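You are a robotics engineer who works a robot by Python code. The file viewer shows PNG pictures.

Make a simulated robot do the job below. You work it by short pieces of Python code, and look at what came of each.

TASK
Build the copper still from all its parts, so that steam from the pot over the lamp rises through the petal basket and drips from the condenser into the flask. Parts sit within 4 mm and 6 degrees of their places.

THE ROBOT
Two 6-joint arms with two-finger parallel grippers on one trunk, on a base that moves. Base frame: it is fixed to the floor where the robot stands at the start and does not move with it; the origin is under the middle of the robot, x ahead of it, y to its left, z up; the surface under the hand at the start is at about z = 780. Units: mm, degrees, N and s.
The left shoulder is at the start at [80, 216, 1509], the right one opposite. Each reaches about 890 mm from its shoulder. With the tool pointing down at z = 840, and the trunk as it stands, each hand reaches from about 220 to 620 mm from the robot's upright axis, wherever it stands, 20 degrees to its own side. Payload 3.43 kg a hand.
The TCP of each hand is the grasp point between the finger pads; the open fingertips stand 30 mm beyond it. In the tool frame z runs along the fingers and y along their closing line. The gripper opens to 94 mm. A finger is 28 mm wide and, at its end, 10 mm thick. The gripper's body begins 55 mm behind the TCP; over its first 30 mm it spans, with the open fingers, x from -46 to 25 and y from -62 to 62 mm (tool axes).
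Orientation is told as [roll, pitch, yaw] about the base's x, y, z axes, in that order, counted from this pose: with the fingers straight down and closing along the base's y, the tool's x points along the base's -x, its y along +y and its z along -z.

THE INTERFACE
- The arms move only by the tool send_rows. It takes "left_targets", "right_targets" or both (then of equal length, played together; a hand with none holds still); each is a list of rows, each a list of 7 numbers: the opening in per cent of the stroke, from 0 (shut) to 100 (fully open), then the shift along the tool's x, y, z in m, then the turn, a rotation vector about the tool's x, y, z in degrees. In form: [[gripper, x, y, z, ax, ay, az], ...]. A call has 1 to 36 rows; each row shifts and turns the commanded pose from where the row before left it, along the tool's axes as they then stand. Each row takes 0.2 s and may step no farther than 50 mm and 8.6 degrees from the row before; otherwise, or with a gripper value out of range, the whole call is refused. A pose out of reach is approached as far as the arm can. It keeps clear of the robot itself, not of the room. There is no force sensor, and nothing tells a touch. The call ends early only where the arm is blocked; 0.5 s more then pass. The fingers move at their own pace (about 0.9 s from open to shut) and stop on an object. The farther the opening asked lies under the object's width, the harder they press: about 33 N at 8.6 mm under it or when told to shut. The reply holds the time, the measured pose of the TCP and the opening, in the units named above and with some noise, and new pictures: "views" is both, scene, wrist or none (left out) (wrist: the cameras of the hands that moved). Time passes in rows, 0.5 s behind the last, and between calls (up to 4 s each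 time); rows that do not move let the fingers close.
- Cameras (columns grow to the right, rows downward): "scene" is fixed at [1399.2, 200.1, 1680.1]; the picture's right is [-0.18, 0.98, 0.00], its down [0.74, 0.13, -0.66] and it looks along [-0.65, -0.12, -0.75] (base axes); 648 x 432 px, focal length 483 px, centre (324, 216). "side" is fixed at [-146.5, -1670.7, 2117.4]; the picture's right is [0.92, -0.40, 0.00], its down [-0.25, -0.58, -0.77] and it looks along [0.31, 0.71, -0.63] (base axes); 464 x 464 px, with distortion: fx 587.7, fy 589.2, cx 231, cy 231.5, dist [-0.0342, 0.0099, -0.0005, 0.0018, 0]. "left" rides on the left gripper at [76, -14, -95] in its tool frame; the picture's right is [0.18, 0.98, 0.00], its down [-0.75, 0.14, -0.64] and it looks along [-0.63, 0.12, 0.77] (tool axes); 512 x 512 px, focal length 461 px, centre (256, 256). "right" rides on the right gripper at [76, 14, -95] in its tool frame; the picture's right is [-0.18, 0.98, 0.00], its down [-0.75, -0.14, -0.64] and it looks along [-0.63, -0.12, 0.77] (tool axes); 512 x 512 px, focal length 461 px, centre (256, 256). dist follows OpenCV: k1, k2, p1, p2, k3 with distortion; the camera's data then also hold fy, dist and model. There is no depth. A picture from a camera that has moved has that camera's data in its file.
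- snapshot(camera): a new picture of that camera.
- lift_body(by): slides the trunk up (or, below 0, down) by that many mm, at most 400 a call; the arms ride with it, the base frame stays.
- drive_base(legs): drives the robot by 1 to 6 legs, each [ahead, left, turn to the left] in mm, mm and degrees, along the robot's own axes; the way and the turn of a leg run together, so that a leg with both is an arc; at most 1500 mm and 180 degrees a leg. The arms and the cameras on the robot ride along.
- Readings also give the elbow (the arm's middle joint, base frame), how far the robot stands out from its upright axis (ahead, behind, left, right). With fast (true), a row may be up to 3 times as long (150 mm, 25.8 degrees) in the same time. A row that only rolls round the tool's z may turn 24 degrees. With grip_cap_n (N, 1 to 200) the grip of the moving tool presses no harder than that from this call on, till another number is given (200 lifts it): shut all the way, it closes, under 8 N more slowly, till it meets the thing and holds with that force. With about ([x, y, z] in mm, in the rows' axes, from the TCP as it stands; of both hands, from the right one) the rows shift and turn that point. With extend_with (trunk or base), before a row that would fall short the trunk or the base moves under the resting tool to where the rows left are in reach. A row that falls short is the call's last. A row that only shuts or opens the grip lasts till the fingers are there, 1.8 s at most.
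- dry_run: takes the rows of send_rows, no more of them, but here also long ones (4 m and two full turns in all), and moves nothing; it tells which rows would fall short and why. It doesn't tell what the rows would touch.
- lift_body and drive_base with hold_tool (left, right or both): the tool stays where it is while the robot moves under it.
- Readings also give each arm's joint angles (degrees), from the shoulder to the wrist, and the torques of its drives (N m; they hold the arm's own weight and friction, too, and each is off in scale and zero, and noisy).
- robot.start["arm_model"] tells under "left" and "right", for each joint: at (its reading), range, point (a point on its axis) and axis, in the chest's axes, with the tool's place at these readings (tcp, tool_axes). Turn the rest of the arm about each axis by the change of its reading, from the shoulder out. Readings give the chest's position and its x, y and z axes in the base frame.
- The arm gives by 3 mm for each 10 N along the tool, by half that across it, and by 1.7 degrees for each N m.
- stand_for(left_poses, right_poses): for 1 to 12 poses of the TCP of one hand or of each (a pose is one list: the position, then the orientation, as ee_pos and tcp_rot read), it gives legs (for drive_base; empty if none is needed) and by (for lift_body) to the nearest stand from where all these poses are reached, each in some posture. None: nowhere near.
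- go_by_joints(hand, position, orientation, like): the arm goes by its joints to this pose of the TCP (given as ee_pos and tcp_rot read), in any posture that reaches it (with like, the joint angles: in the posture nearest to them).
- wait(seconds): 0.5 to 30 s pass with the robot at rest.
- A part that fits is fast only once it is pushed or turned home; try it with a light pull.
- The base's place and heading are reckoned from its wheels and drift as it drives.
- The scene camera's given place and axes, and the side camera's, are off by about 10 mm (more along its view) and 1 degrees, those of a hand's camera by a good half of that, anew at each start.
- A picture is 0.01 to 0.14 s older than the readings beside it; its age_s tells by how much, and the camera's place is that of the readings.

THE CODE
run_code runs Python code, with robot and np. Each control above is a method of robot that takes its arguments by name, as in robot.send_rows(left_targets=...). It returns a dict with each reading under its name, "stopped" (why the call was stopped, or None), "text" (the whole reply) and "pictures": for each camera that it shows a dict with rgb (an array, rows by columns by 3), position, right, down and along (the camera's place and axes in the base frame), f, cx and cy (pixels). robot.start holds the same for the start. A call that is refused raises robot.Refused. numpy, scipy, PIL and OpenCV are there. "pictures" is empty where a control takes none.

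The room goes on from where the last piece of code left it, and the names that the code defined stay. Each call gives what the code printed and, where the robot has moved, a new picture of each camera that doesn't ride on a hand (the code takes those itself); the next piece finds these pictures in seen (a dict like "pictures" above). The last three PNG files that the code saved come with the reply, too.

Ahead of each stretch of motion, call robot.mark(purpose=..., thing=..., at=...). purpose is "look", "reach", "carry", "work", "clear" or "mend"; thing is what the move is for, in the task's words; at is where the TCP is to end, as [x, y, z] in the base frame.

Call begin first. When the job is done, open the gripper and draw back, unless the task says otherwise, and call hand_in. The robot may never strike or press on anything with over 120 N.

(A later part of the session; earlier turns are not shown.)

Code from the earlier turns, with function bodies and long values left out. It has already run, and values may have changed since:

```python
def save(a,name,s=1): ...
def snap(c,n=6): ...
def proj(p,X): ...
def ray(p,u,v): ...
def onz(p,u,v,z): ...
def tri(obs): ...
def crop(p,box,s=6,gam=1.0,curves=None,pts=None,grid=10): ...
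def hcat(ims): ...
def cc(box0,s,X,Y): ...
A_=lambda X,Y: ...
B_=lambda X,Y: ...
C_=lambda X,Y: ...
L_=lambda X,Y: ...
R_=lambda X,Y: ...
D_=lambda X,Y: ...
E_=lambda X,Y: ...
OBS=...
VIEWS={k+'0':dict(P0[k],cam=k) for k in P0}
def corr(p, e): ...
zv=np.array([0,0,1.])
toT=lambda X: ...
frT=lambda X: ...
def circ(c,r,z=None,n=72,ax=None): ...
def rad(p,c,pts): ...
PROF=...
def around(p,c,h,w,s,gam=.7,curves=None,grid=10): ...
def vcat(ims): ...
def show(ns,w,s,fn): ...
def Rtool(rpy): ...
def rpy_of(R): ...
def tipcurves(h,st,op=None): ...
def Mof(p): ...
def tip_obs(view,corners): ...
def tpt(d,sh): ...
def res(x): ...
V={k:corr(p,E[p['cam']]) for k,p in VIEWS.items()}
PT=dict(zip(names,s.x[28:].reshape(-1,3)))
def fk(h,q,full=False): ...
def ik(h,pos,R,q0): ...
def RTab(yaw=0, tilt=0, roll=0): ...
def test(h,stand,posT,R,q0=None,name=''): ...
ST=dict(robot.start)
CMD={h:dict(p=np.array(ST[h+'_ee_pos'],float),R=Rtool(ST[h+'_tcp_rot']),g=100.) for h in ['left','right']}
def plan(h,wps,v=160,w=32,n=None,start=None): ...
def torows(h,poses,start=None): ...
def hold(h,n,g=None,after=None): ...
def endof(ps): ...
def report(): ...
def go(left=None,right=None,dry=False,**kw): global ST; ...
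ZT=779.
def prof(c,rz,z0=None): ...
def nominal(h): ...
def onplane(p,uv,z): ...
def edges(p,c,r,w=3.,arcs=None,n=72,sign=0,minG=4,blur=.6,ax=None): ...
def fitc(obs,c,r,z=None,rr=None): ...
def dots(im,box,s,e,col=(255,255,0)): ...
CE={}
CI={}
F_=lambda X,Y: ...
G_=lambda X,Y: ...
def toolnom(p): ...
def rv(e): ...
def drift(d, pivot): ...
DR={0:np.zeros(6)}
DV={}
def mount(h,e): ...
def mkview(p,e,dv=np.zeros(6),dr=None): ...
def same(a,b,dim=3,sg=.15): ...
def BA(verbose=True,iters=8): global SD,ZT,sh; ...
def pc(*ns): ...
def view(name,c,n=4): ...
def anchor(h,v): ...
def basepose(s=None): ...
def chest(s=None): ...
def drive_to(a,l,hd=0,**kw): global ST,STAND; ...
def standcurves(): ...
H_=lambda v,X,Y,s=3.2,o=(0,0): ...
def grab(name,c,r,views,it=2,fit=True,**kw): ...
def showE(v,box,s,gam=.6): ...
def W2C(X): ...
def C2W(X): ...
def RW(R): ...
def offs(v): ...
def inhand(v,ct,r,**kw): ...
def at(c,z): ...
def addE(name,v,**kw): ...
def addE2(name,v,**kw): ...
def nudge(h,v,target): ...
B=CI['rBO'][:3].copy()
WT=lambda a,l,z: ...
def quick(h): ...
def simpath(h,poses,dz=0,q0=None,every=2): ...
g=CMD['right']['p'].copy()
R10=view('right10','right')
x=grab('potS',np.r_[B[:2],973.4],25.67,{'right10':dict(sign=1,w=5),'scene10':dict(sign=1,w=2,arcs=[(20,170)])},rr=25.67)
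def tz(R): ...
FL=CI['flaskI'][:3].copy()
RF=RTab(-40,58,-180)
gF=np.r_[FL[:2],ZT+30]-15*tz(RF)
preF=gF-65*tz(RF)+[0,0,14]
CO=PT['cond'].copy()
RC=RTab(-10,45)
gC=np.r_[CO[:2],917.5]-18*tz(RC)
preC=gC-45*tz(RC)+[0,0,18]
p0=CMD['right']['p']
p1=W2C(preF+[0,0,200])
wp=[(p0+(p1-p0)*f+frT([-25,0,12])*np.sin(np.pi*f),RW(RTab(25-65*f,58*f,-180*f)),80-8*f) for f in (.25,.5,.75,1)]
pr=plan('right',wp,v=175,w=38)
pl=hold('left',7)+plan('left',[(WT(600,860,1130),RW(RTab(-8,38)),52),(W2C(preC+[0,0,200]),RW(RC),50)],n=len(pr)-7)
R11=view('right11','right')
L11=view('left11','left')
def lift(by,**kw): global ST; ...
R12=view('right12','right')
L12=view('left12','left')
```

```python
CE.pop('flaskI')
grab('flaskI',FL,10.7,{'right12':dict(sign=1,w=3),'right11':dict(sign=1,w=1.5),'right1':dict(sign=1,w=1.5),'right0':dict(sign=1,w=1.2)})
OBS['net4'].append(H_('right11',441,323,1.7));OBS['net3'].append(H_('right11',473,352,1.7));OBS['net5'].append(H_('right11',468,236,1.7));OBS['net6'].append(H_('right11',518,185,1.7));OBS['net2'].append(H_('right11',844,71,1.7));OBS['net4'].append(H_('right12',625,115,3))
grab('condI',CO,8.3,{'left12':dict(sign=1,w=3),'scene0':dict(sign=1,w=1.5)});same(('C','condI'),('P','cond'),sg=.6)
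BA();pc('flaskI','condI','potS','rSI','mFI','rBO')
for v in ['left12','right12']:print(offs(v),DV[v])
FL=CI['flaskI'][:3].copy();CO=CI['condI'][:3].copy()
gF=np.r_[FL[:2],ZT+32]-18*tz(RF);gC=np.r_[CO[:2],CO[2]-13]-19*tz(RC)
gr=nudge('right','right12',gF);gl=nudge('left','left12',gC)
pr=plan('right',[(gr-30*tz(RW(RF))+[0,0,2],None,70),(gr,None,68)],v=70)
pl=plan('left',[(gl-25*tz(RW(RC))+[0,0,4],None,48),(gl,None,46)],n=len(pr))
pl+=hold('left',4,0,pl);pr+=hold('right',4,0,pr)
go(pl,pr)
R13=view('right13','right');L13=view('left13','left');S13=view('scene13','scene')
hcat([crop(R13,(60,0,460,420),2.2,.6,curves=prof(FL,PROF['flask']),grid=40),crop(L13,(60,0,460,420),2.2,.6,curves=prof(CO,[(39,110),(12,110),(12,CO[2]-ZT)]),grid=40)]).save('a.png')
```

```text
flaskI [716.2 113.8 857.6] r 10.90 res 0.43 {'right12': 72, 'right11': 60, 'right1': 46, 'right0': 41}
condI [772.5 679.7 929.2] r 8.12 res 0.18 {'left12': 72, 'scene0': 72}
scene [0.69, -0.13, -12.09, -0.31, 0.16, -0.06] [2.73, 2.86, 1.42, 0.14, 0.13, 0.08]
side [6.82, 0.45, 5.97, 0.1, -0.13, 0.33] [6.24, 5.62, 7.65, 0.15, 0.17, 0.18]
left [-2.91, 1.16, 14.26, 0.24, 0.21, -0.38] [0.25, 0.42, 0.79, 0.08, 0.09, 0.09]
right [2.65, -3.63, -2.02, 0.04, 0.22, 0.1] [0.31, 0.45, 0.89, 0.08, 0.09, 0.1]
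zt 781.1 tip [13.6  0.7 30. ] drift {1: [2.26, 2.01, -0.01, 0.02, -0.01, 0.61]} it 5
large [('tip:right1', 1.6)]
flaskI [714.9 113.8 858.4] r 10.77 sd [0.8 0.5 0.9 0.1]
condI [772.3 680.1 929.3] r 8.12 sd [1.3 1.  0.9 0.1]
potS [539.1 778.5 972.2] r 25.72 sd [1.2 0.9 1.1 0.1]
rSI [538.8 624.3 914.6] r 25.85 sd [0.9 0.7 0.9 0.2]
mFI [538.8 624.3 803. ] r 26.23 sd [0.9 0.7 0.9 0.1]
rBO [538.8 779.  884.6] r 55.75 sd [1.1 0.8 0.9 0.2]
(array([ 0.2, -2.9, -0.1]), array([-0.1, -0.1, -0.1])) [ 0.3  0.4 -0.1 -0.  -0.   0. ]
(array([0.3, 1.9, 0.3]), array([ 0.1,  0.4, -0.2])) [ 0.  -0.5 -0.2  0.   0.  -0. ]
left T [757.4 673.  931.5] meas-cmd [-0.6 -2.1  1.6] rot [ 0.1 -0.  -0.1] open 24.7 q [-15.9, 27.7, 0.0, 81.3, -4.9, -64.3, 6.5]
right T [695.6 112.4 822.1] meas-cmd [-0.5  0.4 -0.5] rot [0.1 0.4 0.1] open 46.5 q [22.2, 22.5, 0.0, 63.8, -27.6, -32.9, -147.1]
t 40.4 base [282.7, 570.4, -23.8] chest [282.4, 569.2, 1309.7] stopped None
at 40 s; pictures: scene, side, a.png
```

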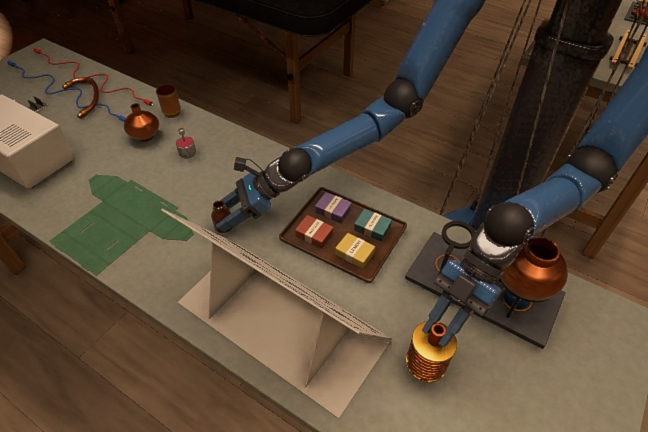

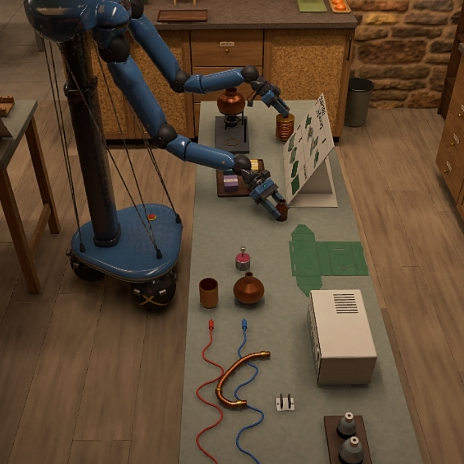

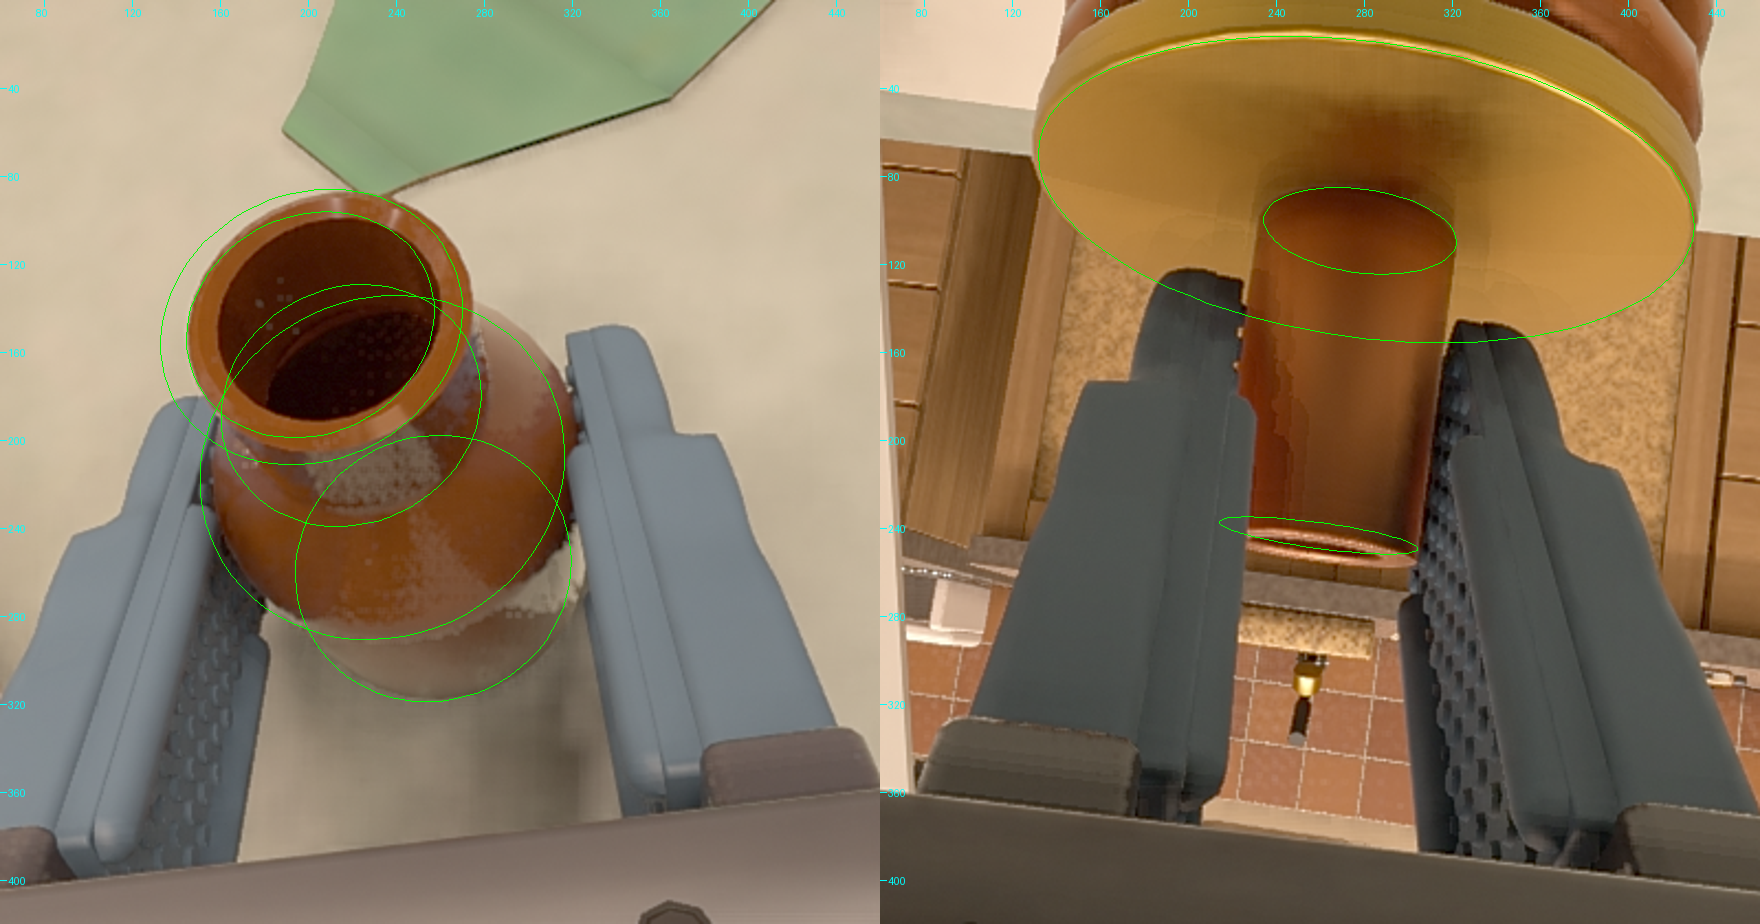

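```python
p=V['right13'];xf=grab(None,FL,10.77,{'right13':dict(sign=1,w=9)},it=3,rr=10.77);hF=p['TR'].T@(xf[:3]-p['Tt']);aF=p['TR'].T@zv;print('flask in hand',hF,'crossing',hF-aF*(hF[0]/aF[0]))
xf2=grab(None,FL,10.77,{'right13':dict(sign=1,w=9)},it=3,z=858.4)
p=V['left13'];xc=grab(None,np.r_[CO[:2],891],39,{'left13':dict(w=3,arcs=[(0,50),(140,180)])},z=891);print(toT(p['Tt']))
hC=p['TR'].T@(CO-p['Tt']);aC=p['TR'].T@zv;print('cond top in hand',hC,'crossing',hC-aC*(hC[0]/aC[0]))
hFb=hF-aF*77.5;hFb[1]=0   # flask bottom centre in the tool frame
hCb=hC-aC*(CO[2]-ZT)
def tcp_for(X,R,hb):return W2C(np.asarray(X,float)-R@hb)
MF=CI['mFI'][:3].copy();mf=toT(MF)
CMD['right']['p']=CMD['right']['p']+frT([0,1,0]);CMD['left']['p']=CMD['left']['p']+frT([0,-2.3,0.5])
def fw(a,l,z,yaw):R=RTab(yaw,58,-180);return (tcp_for(frT([a,l,z]),R,hFb),RW(R),0)
pr=plan('right',[fw(710,118,812,-40),fw(620,230,838,-32),fw(510,450,838,-8),fw(470,590,822,7),fw(478,613,812,10)],v=150)
pl=plan('left',[(tcp_for(frT([772,680,820]),RC,hCb),RW(RC),0),(tcp_for(frT([700,672,935]),RTab(-13,45),hCb),RW(RTab(-13,45)),0)],n=len(pr)-5)
simpath('right',pr,every=3);simpath('left',pl,every=4);go(pl,pr,dry=True)
```

```text
None [709.5 115.  868.1] r 10.77 res 0.99 {'right13': 69}
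flask in hand [ 44.2   1.2 -15.9] crossing [ 0.   1.  12.2]
None [715.8 112.5 858.4] r 12.19 res 1.2 {'right13': 70}
None [774.4 680.8 891. ] r 38.92 res 0.42 {'left13': 14}
[758.8 682.4 931.1]
cond top in hand [-8.4  0.2 11. ] crossing [ 0.   0.2 19.5]
0 [696.  113.3 829.6] [  22.    22.3    0.    65.3  -27.4  -33.9 -147.1] err 0.0 dq 1 elb [273.6 350.  988.6] wr [564.2 226.5 938.2]
3 [667.2 148.7 861.3] [  20.5   14.2    0.    82.9  -20.1  -41.8 -156.3] err 0.0 dq 8 elb [231.5 371.3 967.6] wr [528.8 253.9 970. ]
6 [603.  230.6 869.8] [  14.4   -0.3    0.   102.6  -19.5  -47.  -157.4] err 0.0 dq 5 elb [149.2 407.8 947.3] wr [456.  323.2 978.4]
9 [558.1 306.9 869.8] [   7.3  -10.9    0.   113.2  -17.7  -46.6 -159.5] err 0.0 dq 3 elb [ 83.8 421.7 947. ] wr [398.7 375.9 978.4]
12 [518.6 387.5 869.8] [  -4.5  -19.1    0.   119.9  -21.5  -46.2 -155. ] err 0.0 dq 4 elb [ 32.2 412.  955.3] wr [350.5 431.4 978.4]
15 [486.5 470.2 869. ] [ -20.6  -23.3    0.   122.7  -29.2  -47.9 -145.4] err 0.0 dq 6 elb [ 12.7 380.5 962.3] wr [313.6 487.5 977.7]
18 [459.9 556.3 858.7] [ -38.   -22.7    0.   120.5  -37.   -51.  -135.4] err 0.0 dq 5 elb [ 31.  353.5 961.3] wr [286.5 545.7 967.4]
21 [466.  603.9 843.6] [ -42.6  -18.6    0.   114.8  -36.7  -49.  -135.5] err 0.0 dq 1 elb [ 55.2 363.6 954.6] wr [294.5 575.6 952.3]
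0 [758.  672.8 932.9] [-15.8  27.9   0.   81.5  -4.8 -64.7   6.4] err 0.0 dq 0 elb [ 317.1  789.8 1007.1] wr [ 615.6  699.7 1077.8]
4 [757.1 672.1 975.6] [-15.9  29.8   0.   86.4  -4.5 -71.4   5.8] err 0.0 dq 2 elb [ 326.3  786.7 1013.8] wr [ 614.8  699.2 1120.5]
8 [ 743.8  670.6 1019. ] [-16.2  30.7   0.   93.2  -3.8 -79.1   4.6] err 0.0 dq 2 elb [ 330.6  784.2 1017.3] wr [ 602.   700.3 1163.9]
12 [ 714.1  668.  1059.3] [-17.2  30.3   0.  102.4  -3.8 -87.9   3.9] err 0.0 dq 2 elb [ 327.4  781.1 1015.8] wr [ 572.8  700.4 1204.2]
16 [ 685.5  665.8 1085. ] [-18.4  29.7   0.  109.6  -4.1 -94.4   3.8] err 0.0 dq 1 elb [ 322.8  778.  1013.4] wr [ 544.7  699.9 1230. ]
22 rows: every row is in reach
at 40 s; pictures: scene, side
```

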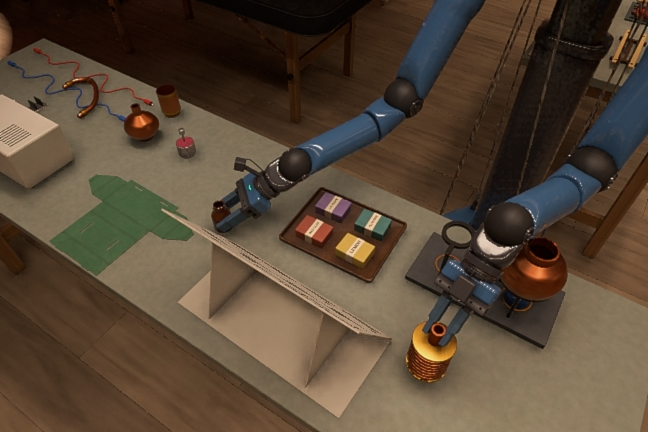

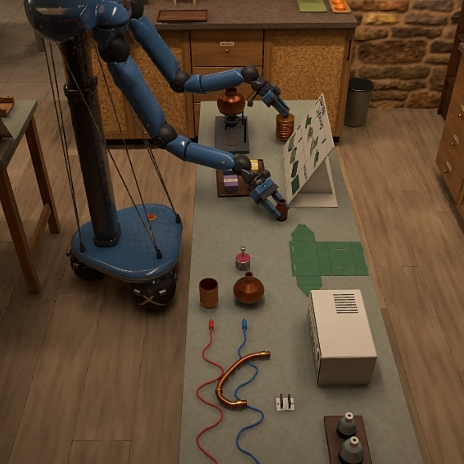

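```python
def init_from(v,pts,c,r):
    e=np.array([[u,w,1.] for u,w in pts]);x,m=fitc([(V[v],e)],c,r,rr=r);return x[:3]
c=init_from('right13',[(159,152),(260,138.6),(216.8,99),(203,191)],FL,10.77)
p=V['right13'];xf=grab(None,c,10.77,{'right13':dict(sign=1,w=3)},it=2,rr=10.77);hF=p['TR'].T@(xf[:3]-p['Tt']);print('flask in hand',hF,'crossing',hF-aF*(hF[0]/aF[0]))
hFb=hF-aF*77.3;print('bottom',hFb,toT(p['TR']@hFb+p['Tt']))
if abs((p['TR']@hFb+p['Tt'])[2]-ZT)<2.5:
    pr=plan('right',[fw(710,118,812,-40),fw(620,230,838,-32),fw(510,450,838,-8),fw(470,590,822,7),fw(478,613,812,10)],v=150)
    robot.mark(purpose='carry',thing='flask to its mark under the small ring (condenser lifted)',at=[float(x) for x in tcp_for(np.r_[MF[:2],799],RTab(10,58,-180),hFb)])
    go(pl,pr)
    R14=view('right14','right');L14=view('left14','left');S14=view('scene14','scene');D14=view('side14','side')
    crop(R14,(0,0,512,420),3,.6,curves=[circ(CI[n][:3],CI[n][3]) for n in ['rSI','rSO','mFI','mFO']],grid=20).save('a.png')
    crop(S14,(380,170,590,370),7,.6,grid=20).save('b.png')
    crop(D14,(190,50,300,170),10,.6,grid=20).save('c.png')
```

```text
None [714.2 112.2 858.4] r 10.77 res 0.09 {'right13': 72}
flask in hand [38.9  0.3 -6.1] crossing [ 0.   0.1 18.6]
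bottom [-26.4  -0.   35.3] [714.2 112.2 781.1]
left T [ 684.5  667.3 1084.4] meas-cmd [-1.   1.5 -0.6] rot [ 0.4 -0.1  0. ] open 24.7 q [-18.6, 29.6, 0.0, 109.9, -4.4, -94.7, 3.6]
right T [461.5 603.9 849.9] meas-cmd [ 0.9  0.9 -3.2] rot [-0.1  0.2 -0.2] open 46.5 q [-43.4, -19.4, 0.0, 116.9, -36.7, -50.7, -135.7]
t 45.7 base [282.7, 570.4, -23.8] chest [283.5, 569.5, 1309.7] stopped None
at 46 s; pictures: scene, side, a.png, b.png, c.png
```

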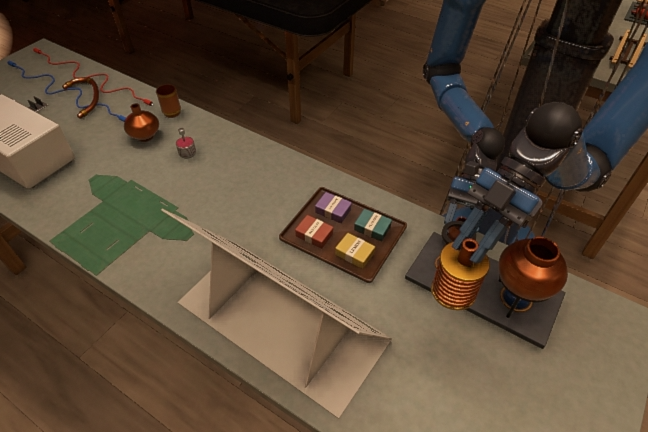

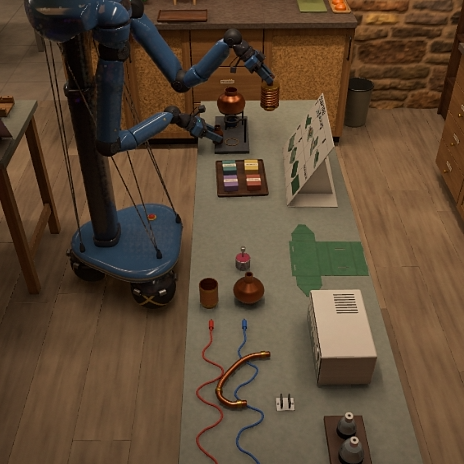

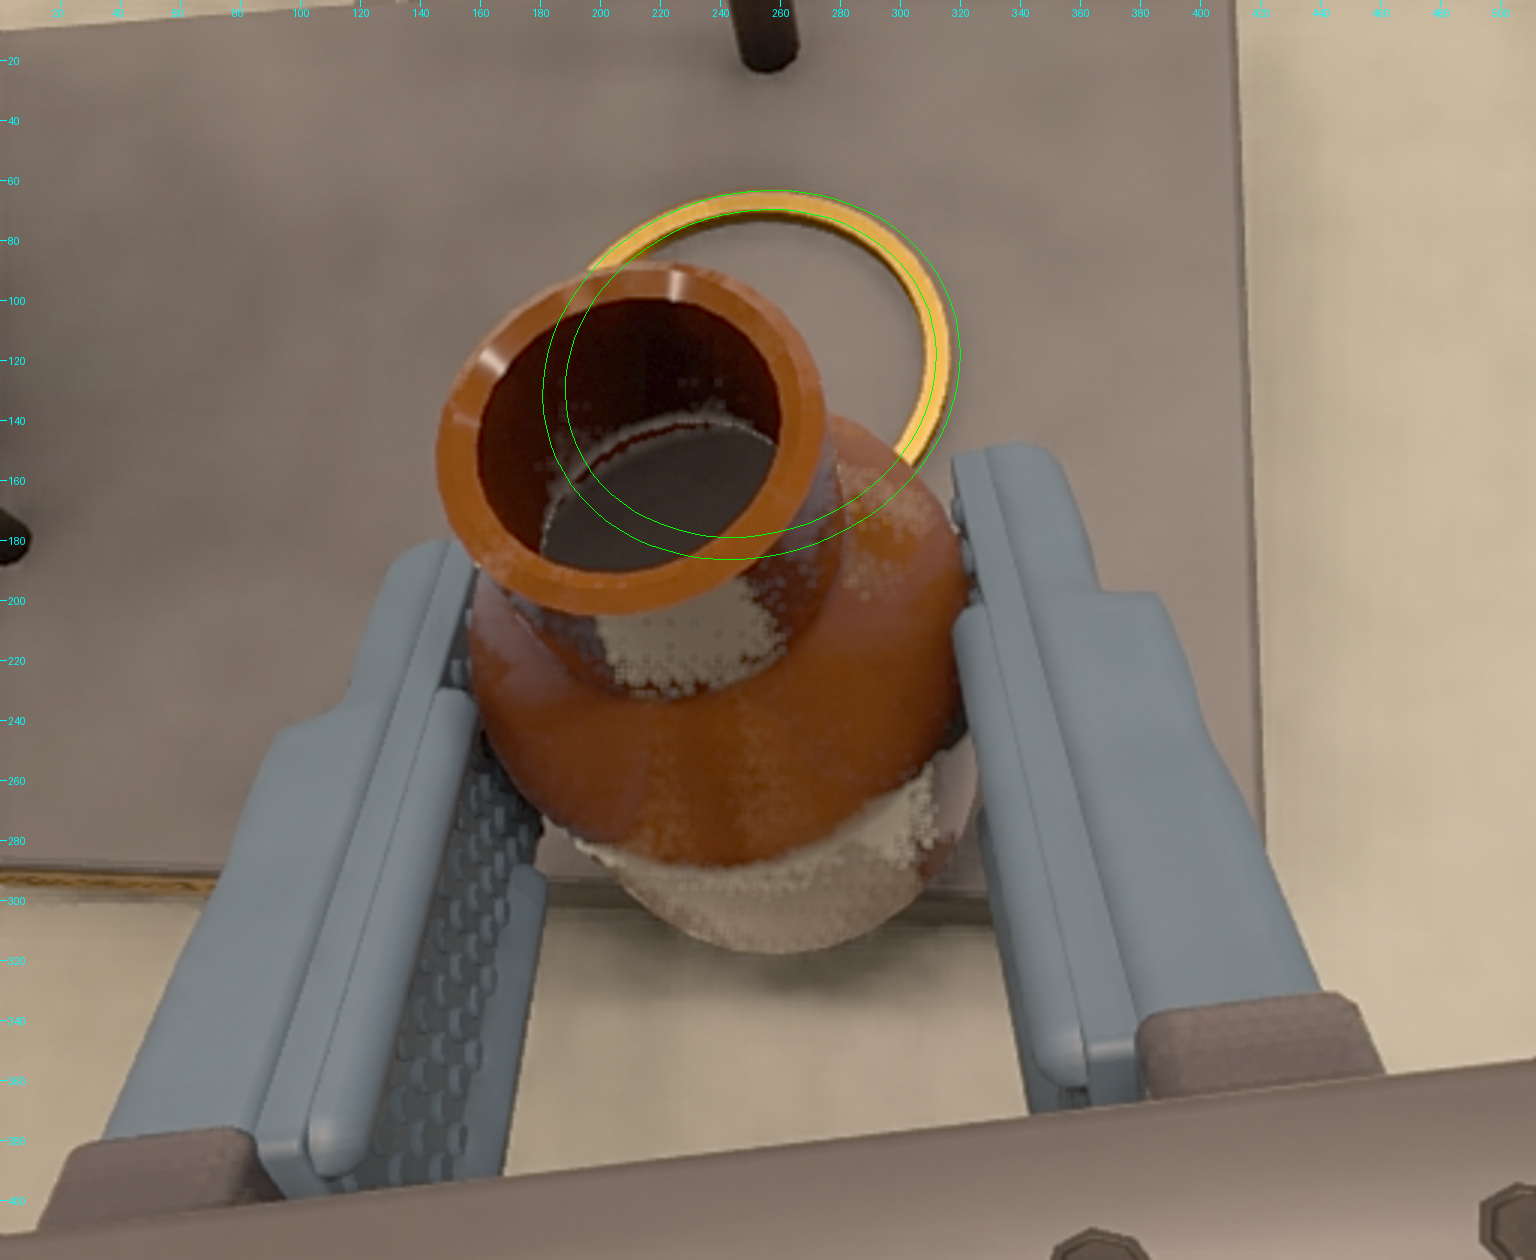

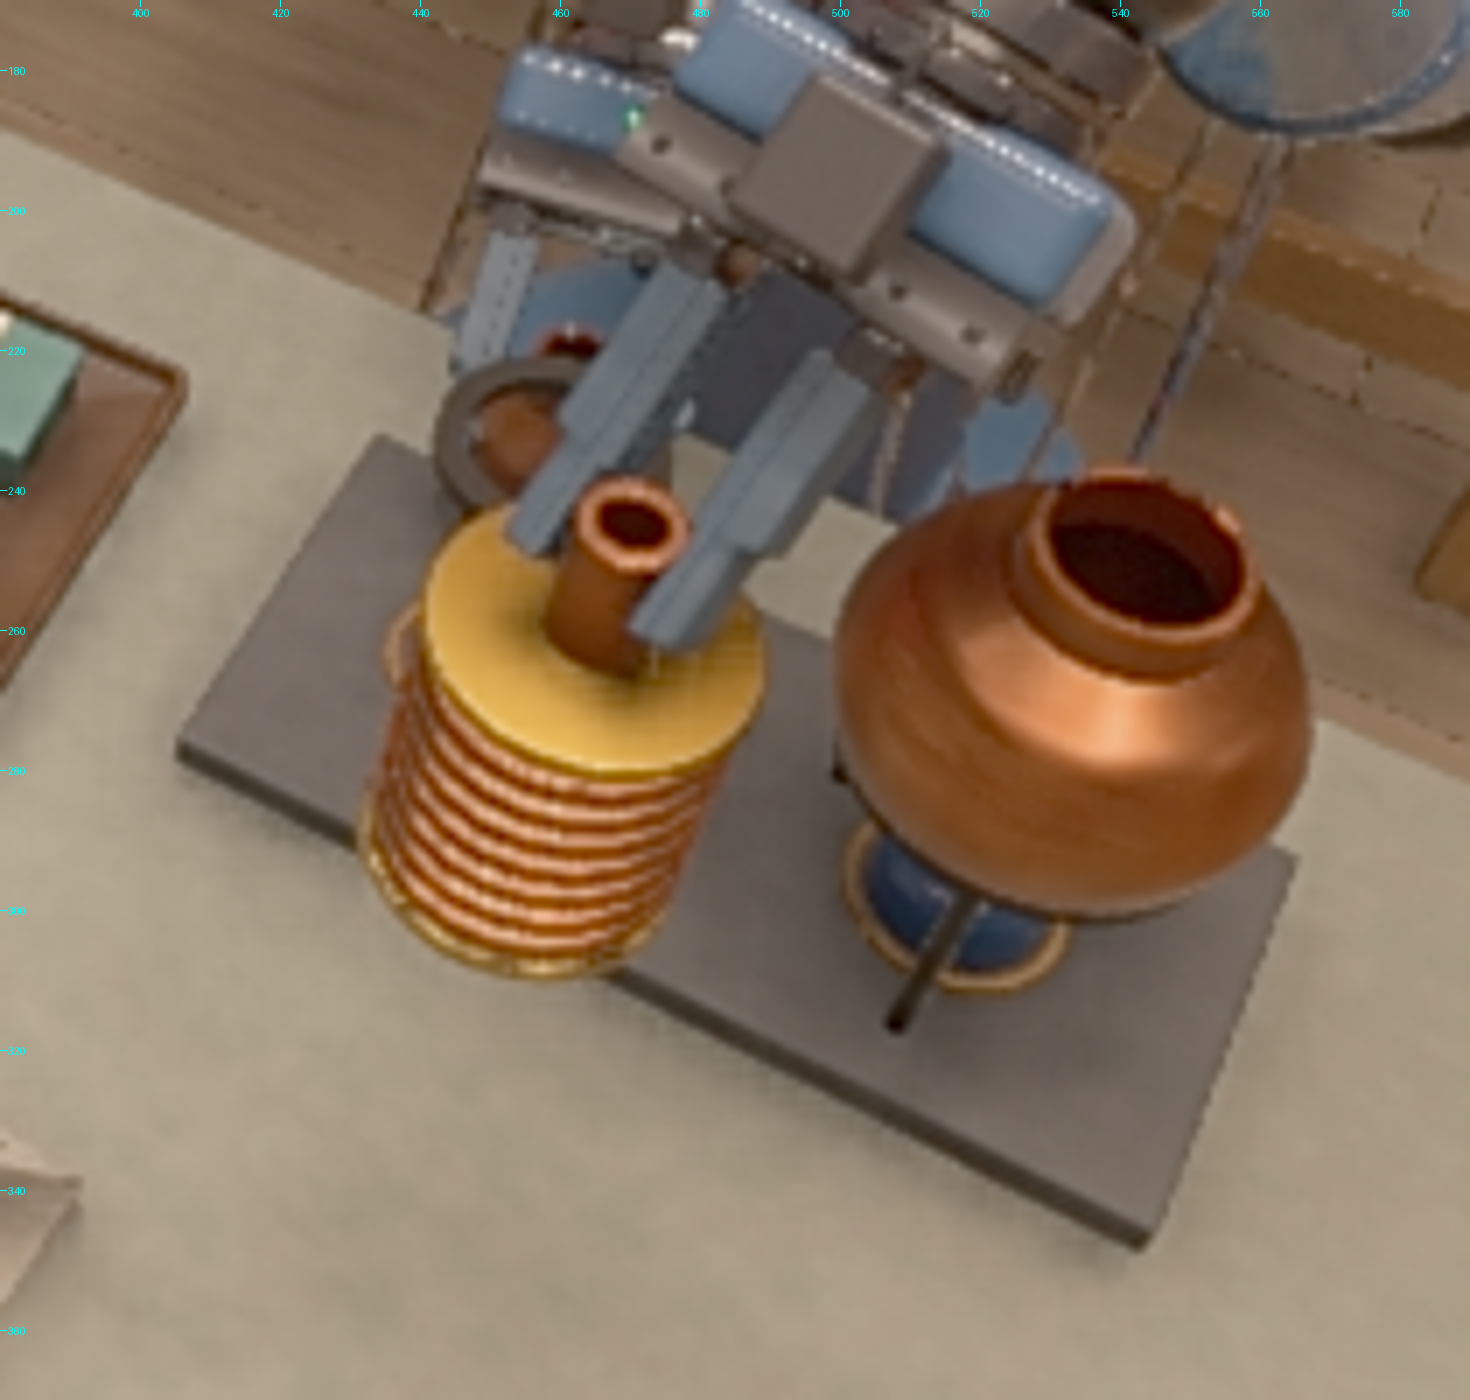

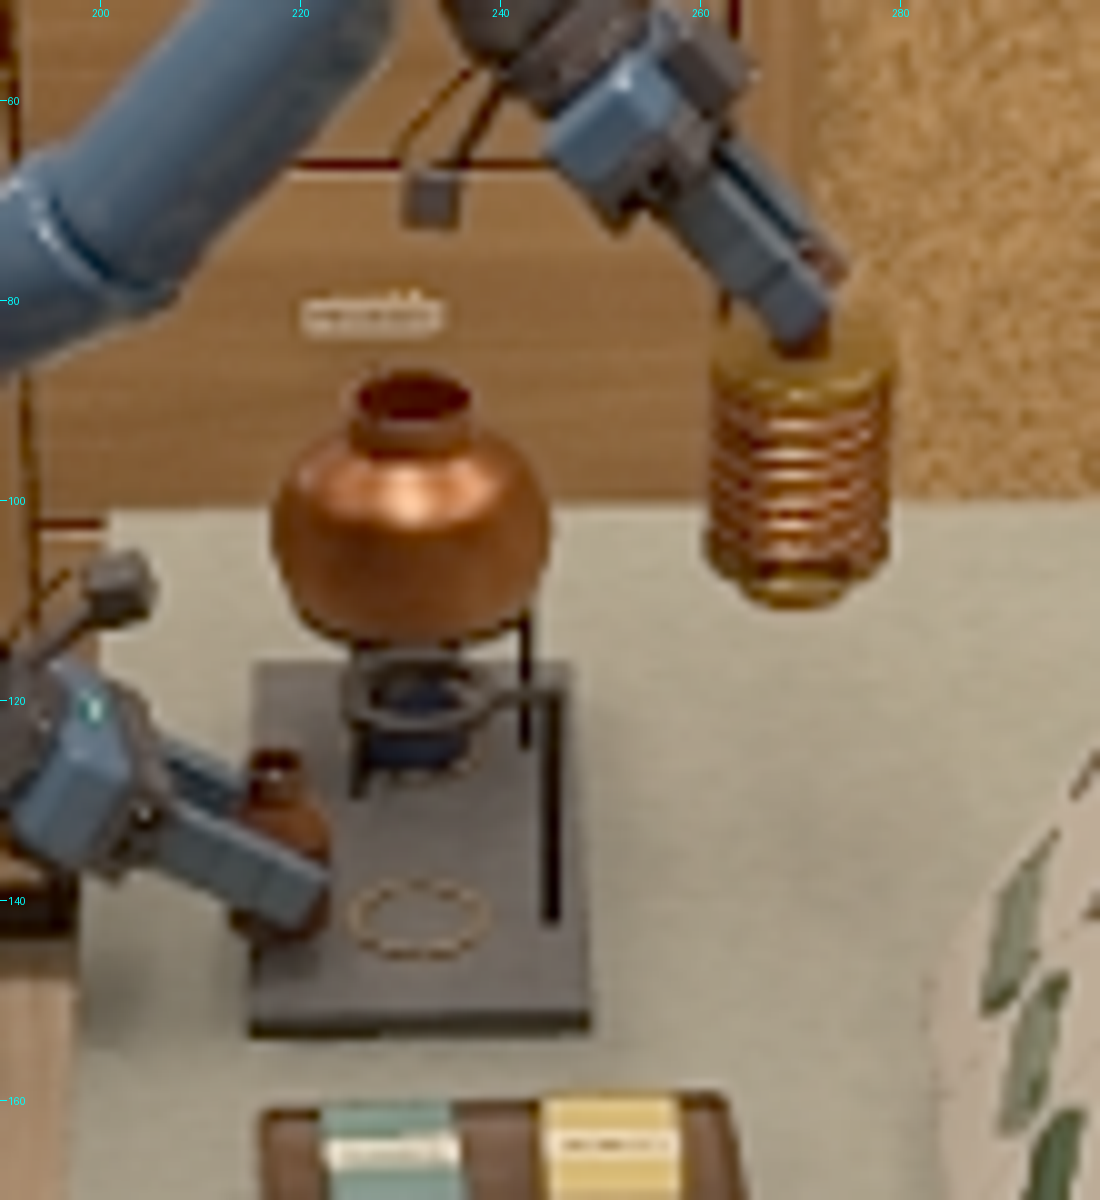

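```python
print(addE2('mFO','right14',arcs=[(225,390)],sign=-1,w=5),addE2('mFI','right14',arcs=[(230,390)],sign=1,w=5))
BA(False);pc('mFI');print(DV['right14'],offs('right14'),DR[1])
p=V['right14'];a_=p['TR']@aF;print('flask axis',toT(a_)*57.3)
xf=grab(None,p['TR']@hF+p['Tt'],10.77,{'right14':dict(sign=1,w=3)},it=2,rr=10.77);print(p['TR'].T@(xf[:3]-p['Tt']),hF)
bot=p['TR']@hFb+p['Tt'];print('bottom',toT(bot))
MF=CI['mFI'][:3].copy()
def carry_to(h,v,hb,X):
    p=V[v];return VIEWS[v]['cmd']['p']+W2C(X)-W2C(p['TR']@hb+p['Tt'])
g=carry_to('right','right14',hFb,np.r_[MF[:2],810])
pr=plan('right',[(g,None,0)],v=55)
go(right=pr)
R15=view('right15','right');D15=view('side15','side');S15=view('scene15','scene')
p=R15;print(toT(p['TR']@hFb+p['Tt']),offs('right15'))
crop(R15,(0,0,512,420),3,.6,curves=[circ(CI[n][:3],CI[n][3]) for n in ['rSI','rSO','mFI','mFO']],grid=20).save('a.png')
crop(D15,(190,90,270,170),10,.6,grid=20).save('c.png')
```

```text
None [538.6 625.8 803.1] r 29.52 res 0.2 {'right14': 34}
None [538.7 625.6 803. ] r 26.23 res 0.12 {'right14': 33}
34 33
mFI [538.8 624.3 803.2] r 26.23 sd [0.9 0.7 0.9 0.1]
[-0.5 -0.8  0.4 -0.  -0.  -0. ] (array([ 1. ,  0.6, -2.3]), array([-0.1,  0.3, -0.1])) [ 2.   1.5  0.   0.  -0.   0.6]
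flask axis [-0.1 -0.2 57.3]
None [478.3 612.8 887.3] r 10.77 res 0.09 {'right14': 72}
[39.   0.4 -6.6] [38.9  0.3 -6.1]
bottom [478.7 613.2 809.6]
left T [ 684.5  667.3 1084.5] meas-cmd [-1.   1.5 -0.5] rot [ 0.4 -0.1  0. ] open 24.7 q [-18.6, 29.6, 0.0, 109.9, -4.4, -94.7, 3.6]
right T [520.  612.8 853.1] meas-cmd [-0.8 -0.7 -0.4] rot [-0.1  0.2 -0.2] open 46.5 q [-36.9, -11.0, 0.0, 110.6, -30.2, -48.9, -144.2]
t 48.5 base [282.7, 570.4, -23.8] chest [283.5, 569.5, 1309.7] stopped None
[537.  623.4 812.8] (array([-0.9, -0.3,  0.5]), array([-0.1,  0.3, -0.1]))
at 48 s; pictures: scene, side, a.png, c.png
```

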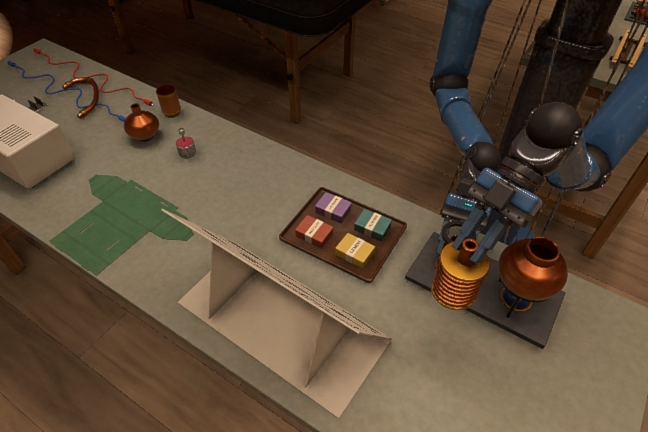

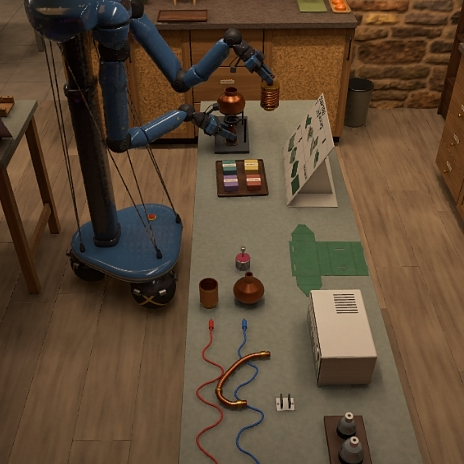

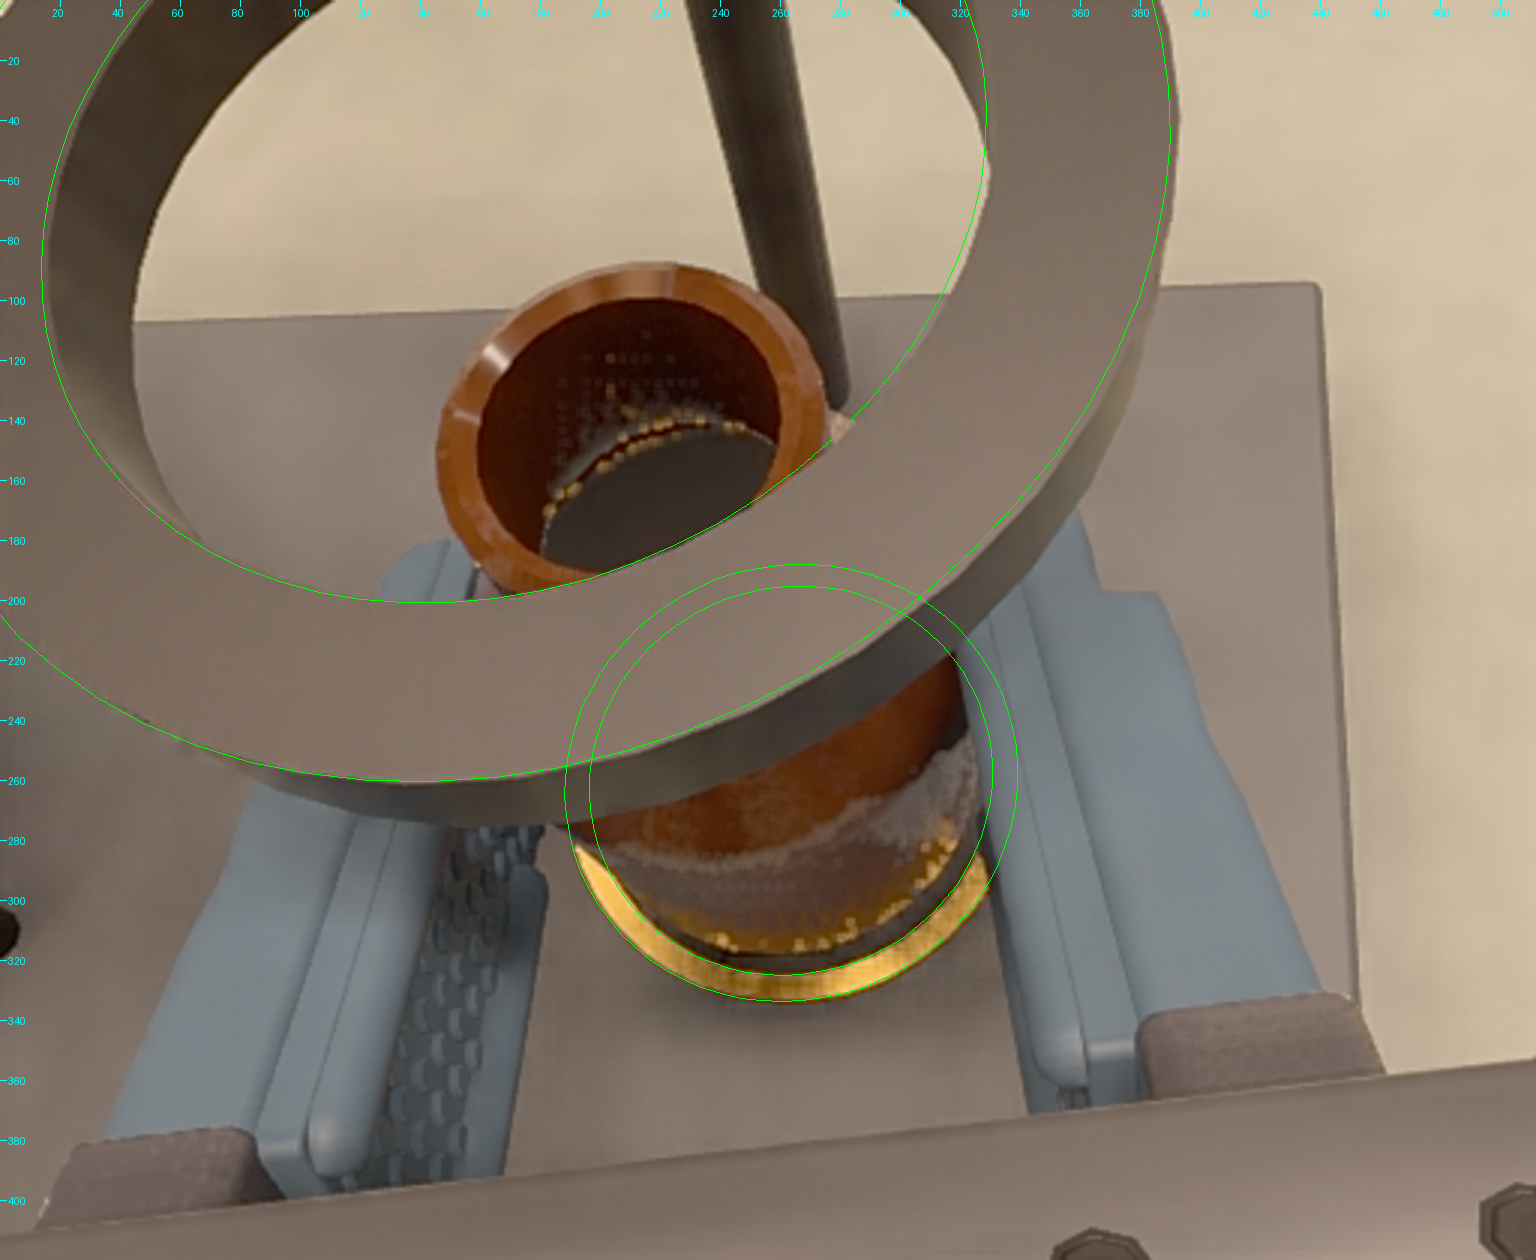

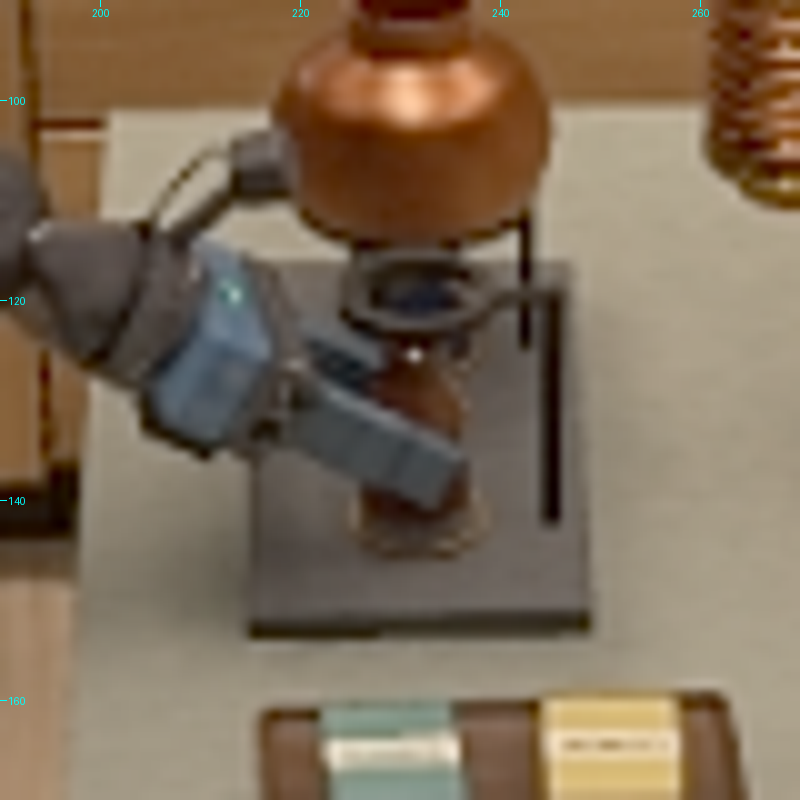

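```python
print(addE2('rSI','right15',arcs=[(5,100)],w=4),addE2('rSO','right15',arcs=[(345,365),(35,95)],w=5),addE2('mFO','right15',arcs=[(35,150)],sign=-1,w=3))
BA(False);pc('mFI','rSI');p=V['right15'];print(toT(p['TR']@hFb+p['Tt']),offs('right15'))
MF=CI['mFI'][:3].copy()
g=carry_to('right','right15',hFb,np.r_[MF[:2],798.3])
quick('right')
go(right=plan('right',[(g+[0,0,7],None,0),(g,None,0)],v=25));quick('right')
R16=view('right16','right');p=R16;print(toT(p['TR']@hFb+p['Tt']))
crop(R16,(0,0,512,420),2.5,.6,curves=[circ(CI[n][:3],CI[n][3]) for n in ['rSI','rSO','mFI','mFO']],grid=20).save('a.png')
```

```text
None [538.8 623.9 914.8] r 25.83 res 0.16 {'right15': 16}
None [538.7 623.9 914.8] r 34.74 res 0.14 {'right15': 13}
None [538.9 623.9 803.2] r 29.47 res 0.08 {'right15': 23}
16 13 23
mFI [538.8 624.2 803.1] r 26.23 sd [0.9 0.6 0.8 0.1]
rSI [538.8 624.2 914.7] r 25.85 sd [0.9 0.6 0.8 0.1]
[536.8 623.7 812.8] (array([-1. ,  0.1,  0.5]), array([-0.1,  0.3, -0.1]))
right lag [-0.9 -0.3  0.5] true [521.4 620.7 854. ] tq [-1.37, 5.52, 0.72, 7.2, -0.48, 1.1, -0.06]
left T [ 685.4  666.  1085.4] meas-cmd [-0.1  0.3  0.4] rot [ 0.4 -0.1  0. ] open 24.7 q [-18.6, 29.6, 0.0, 109.9, -4.4, -94.6, 3.6]
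right T [522.9 614.  842.5] meas-cmd [0.1 0.1 3.5] rot [ 0.  -0.1  0.1] open 46.5 q [-36.7, -10.9, 0.0, 108.0, -31.3, -46.5, -142.7]
t 49.7 base [282.7, 570.4, -23.8] chest [282.8, 569.5, 1309.6] stopped None
right lag [-0.2 -0.6  3.7] true [524.1 620.9 842.7] tq [-1.89, 3.14, 0.52, 3.72, 0.21, -0.19, -0.1]
[539.9 623.7 801.6]
at 50 s; pictures: scene, side, a.png
```

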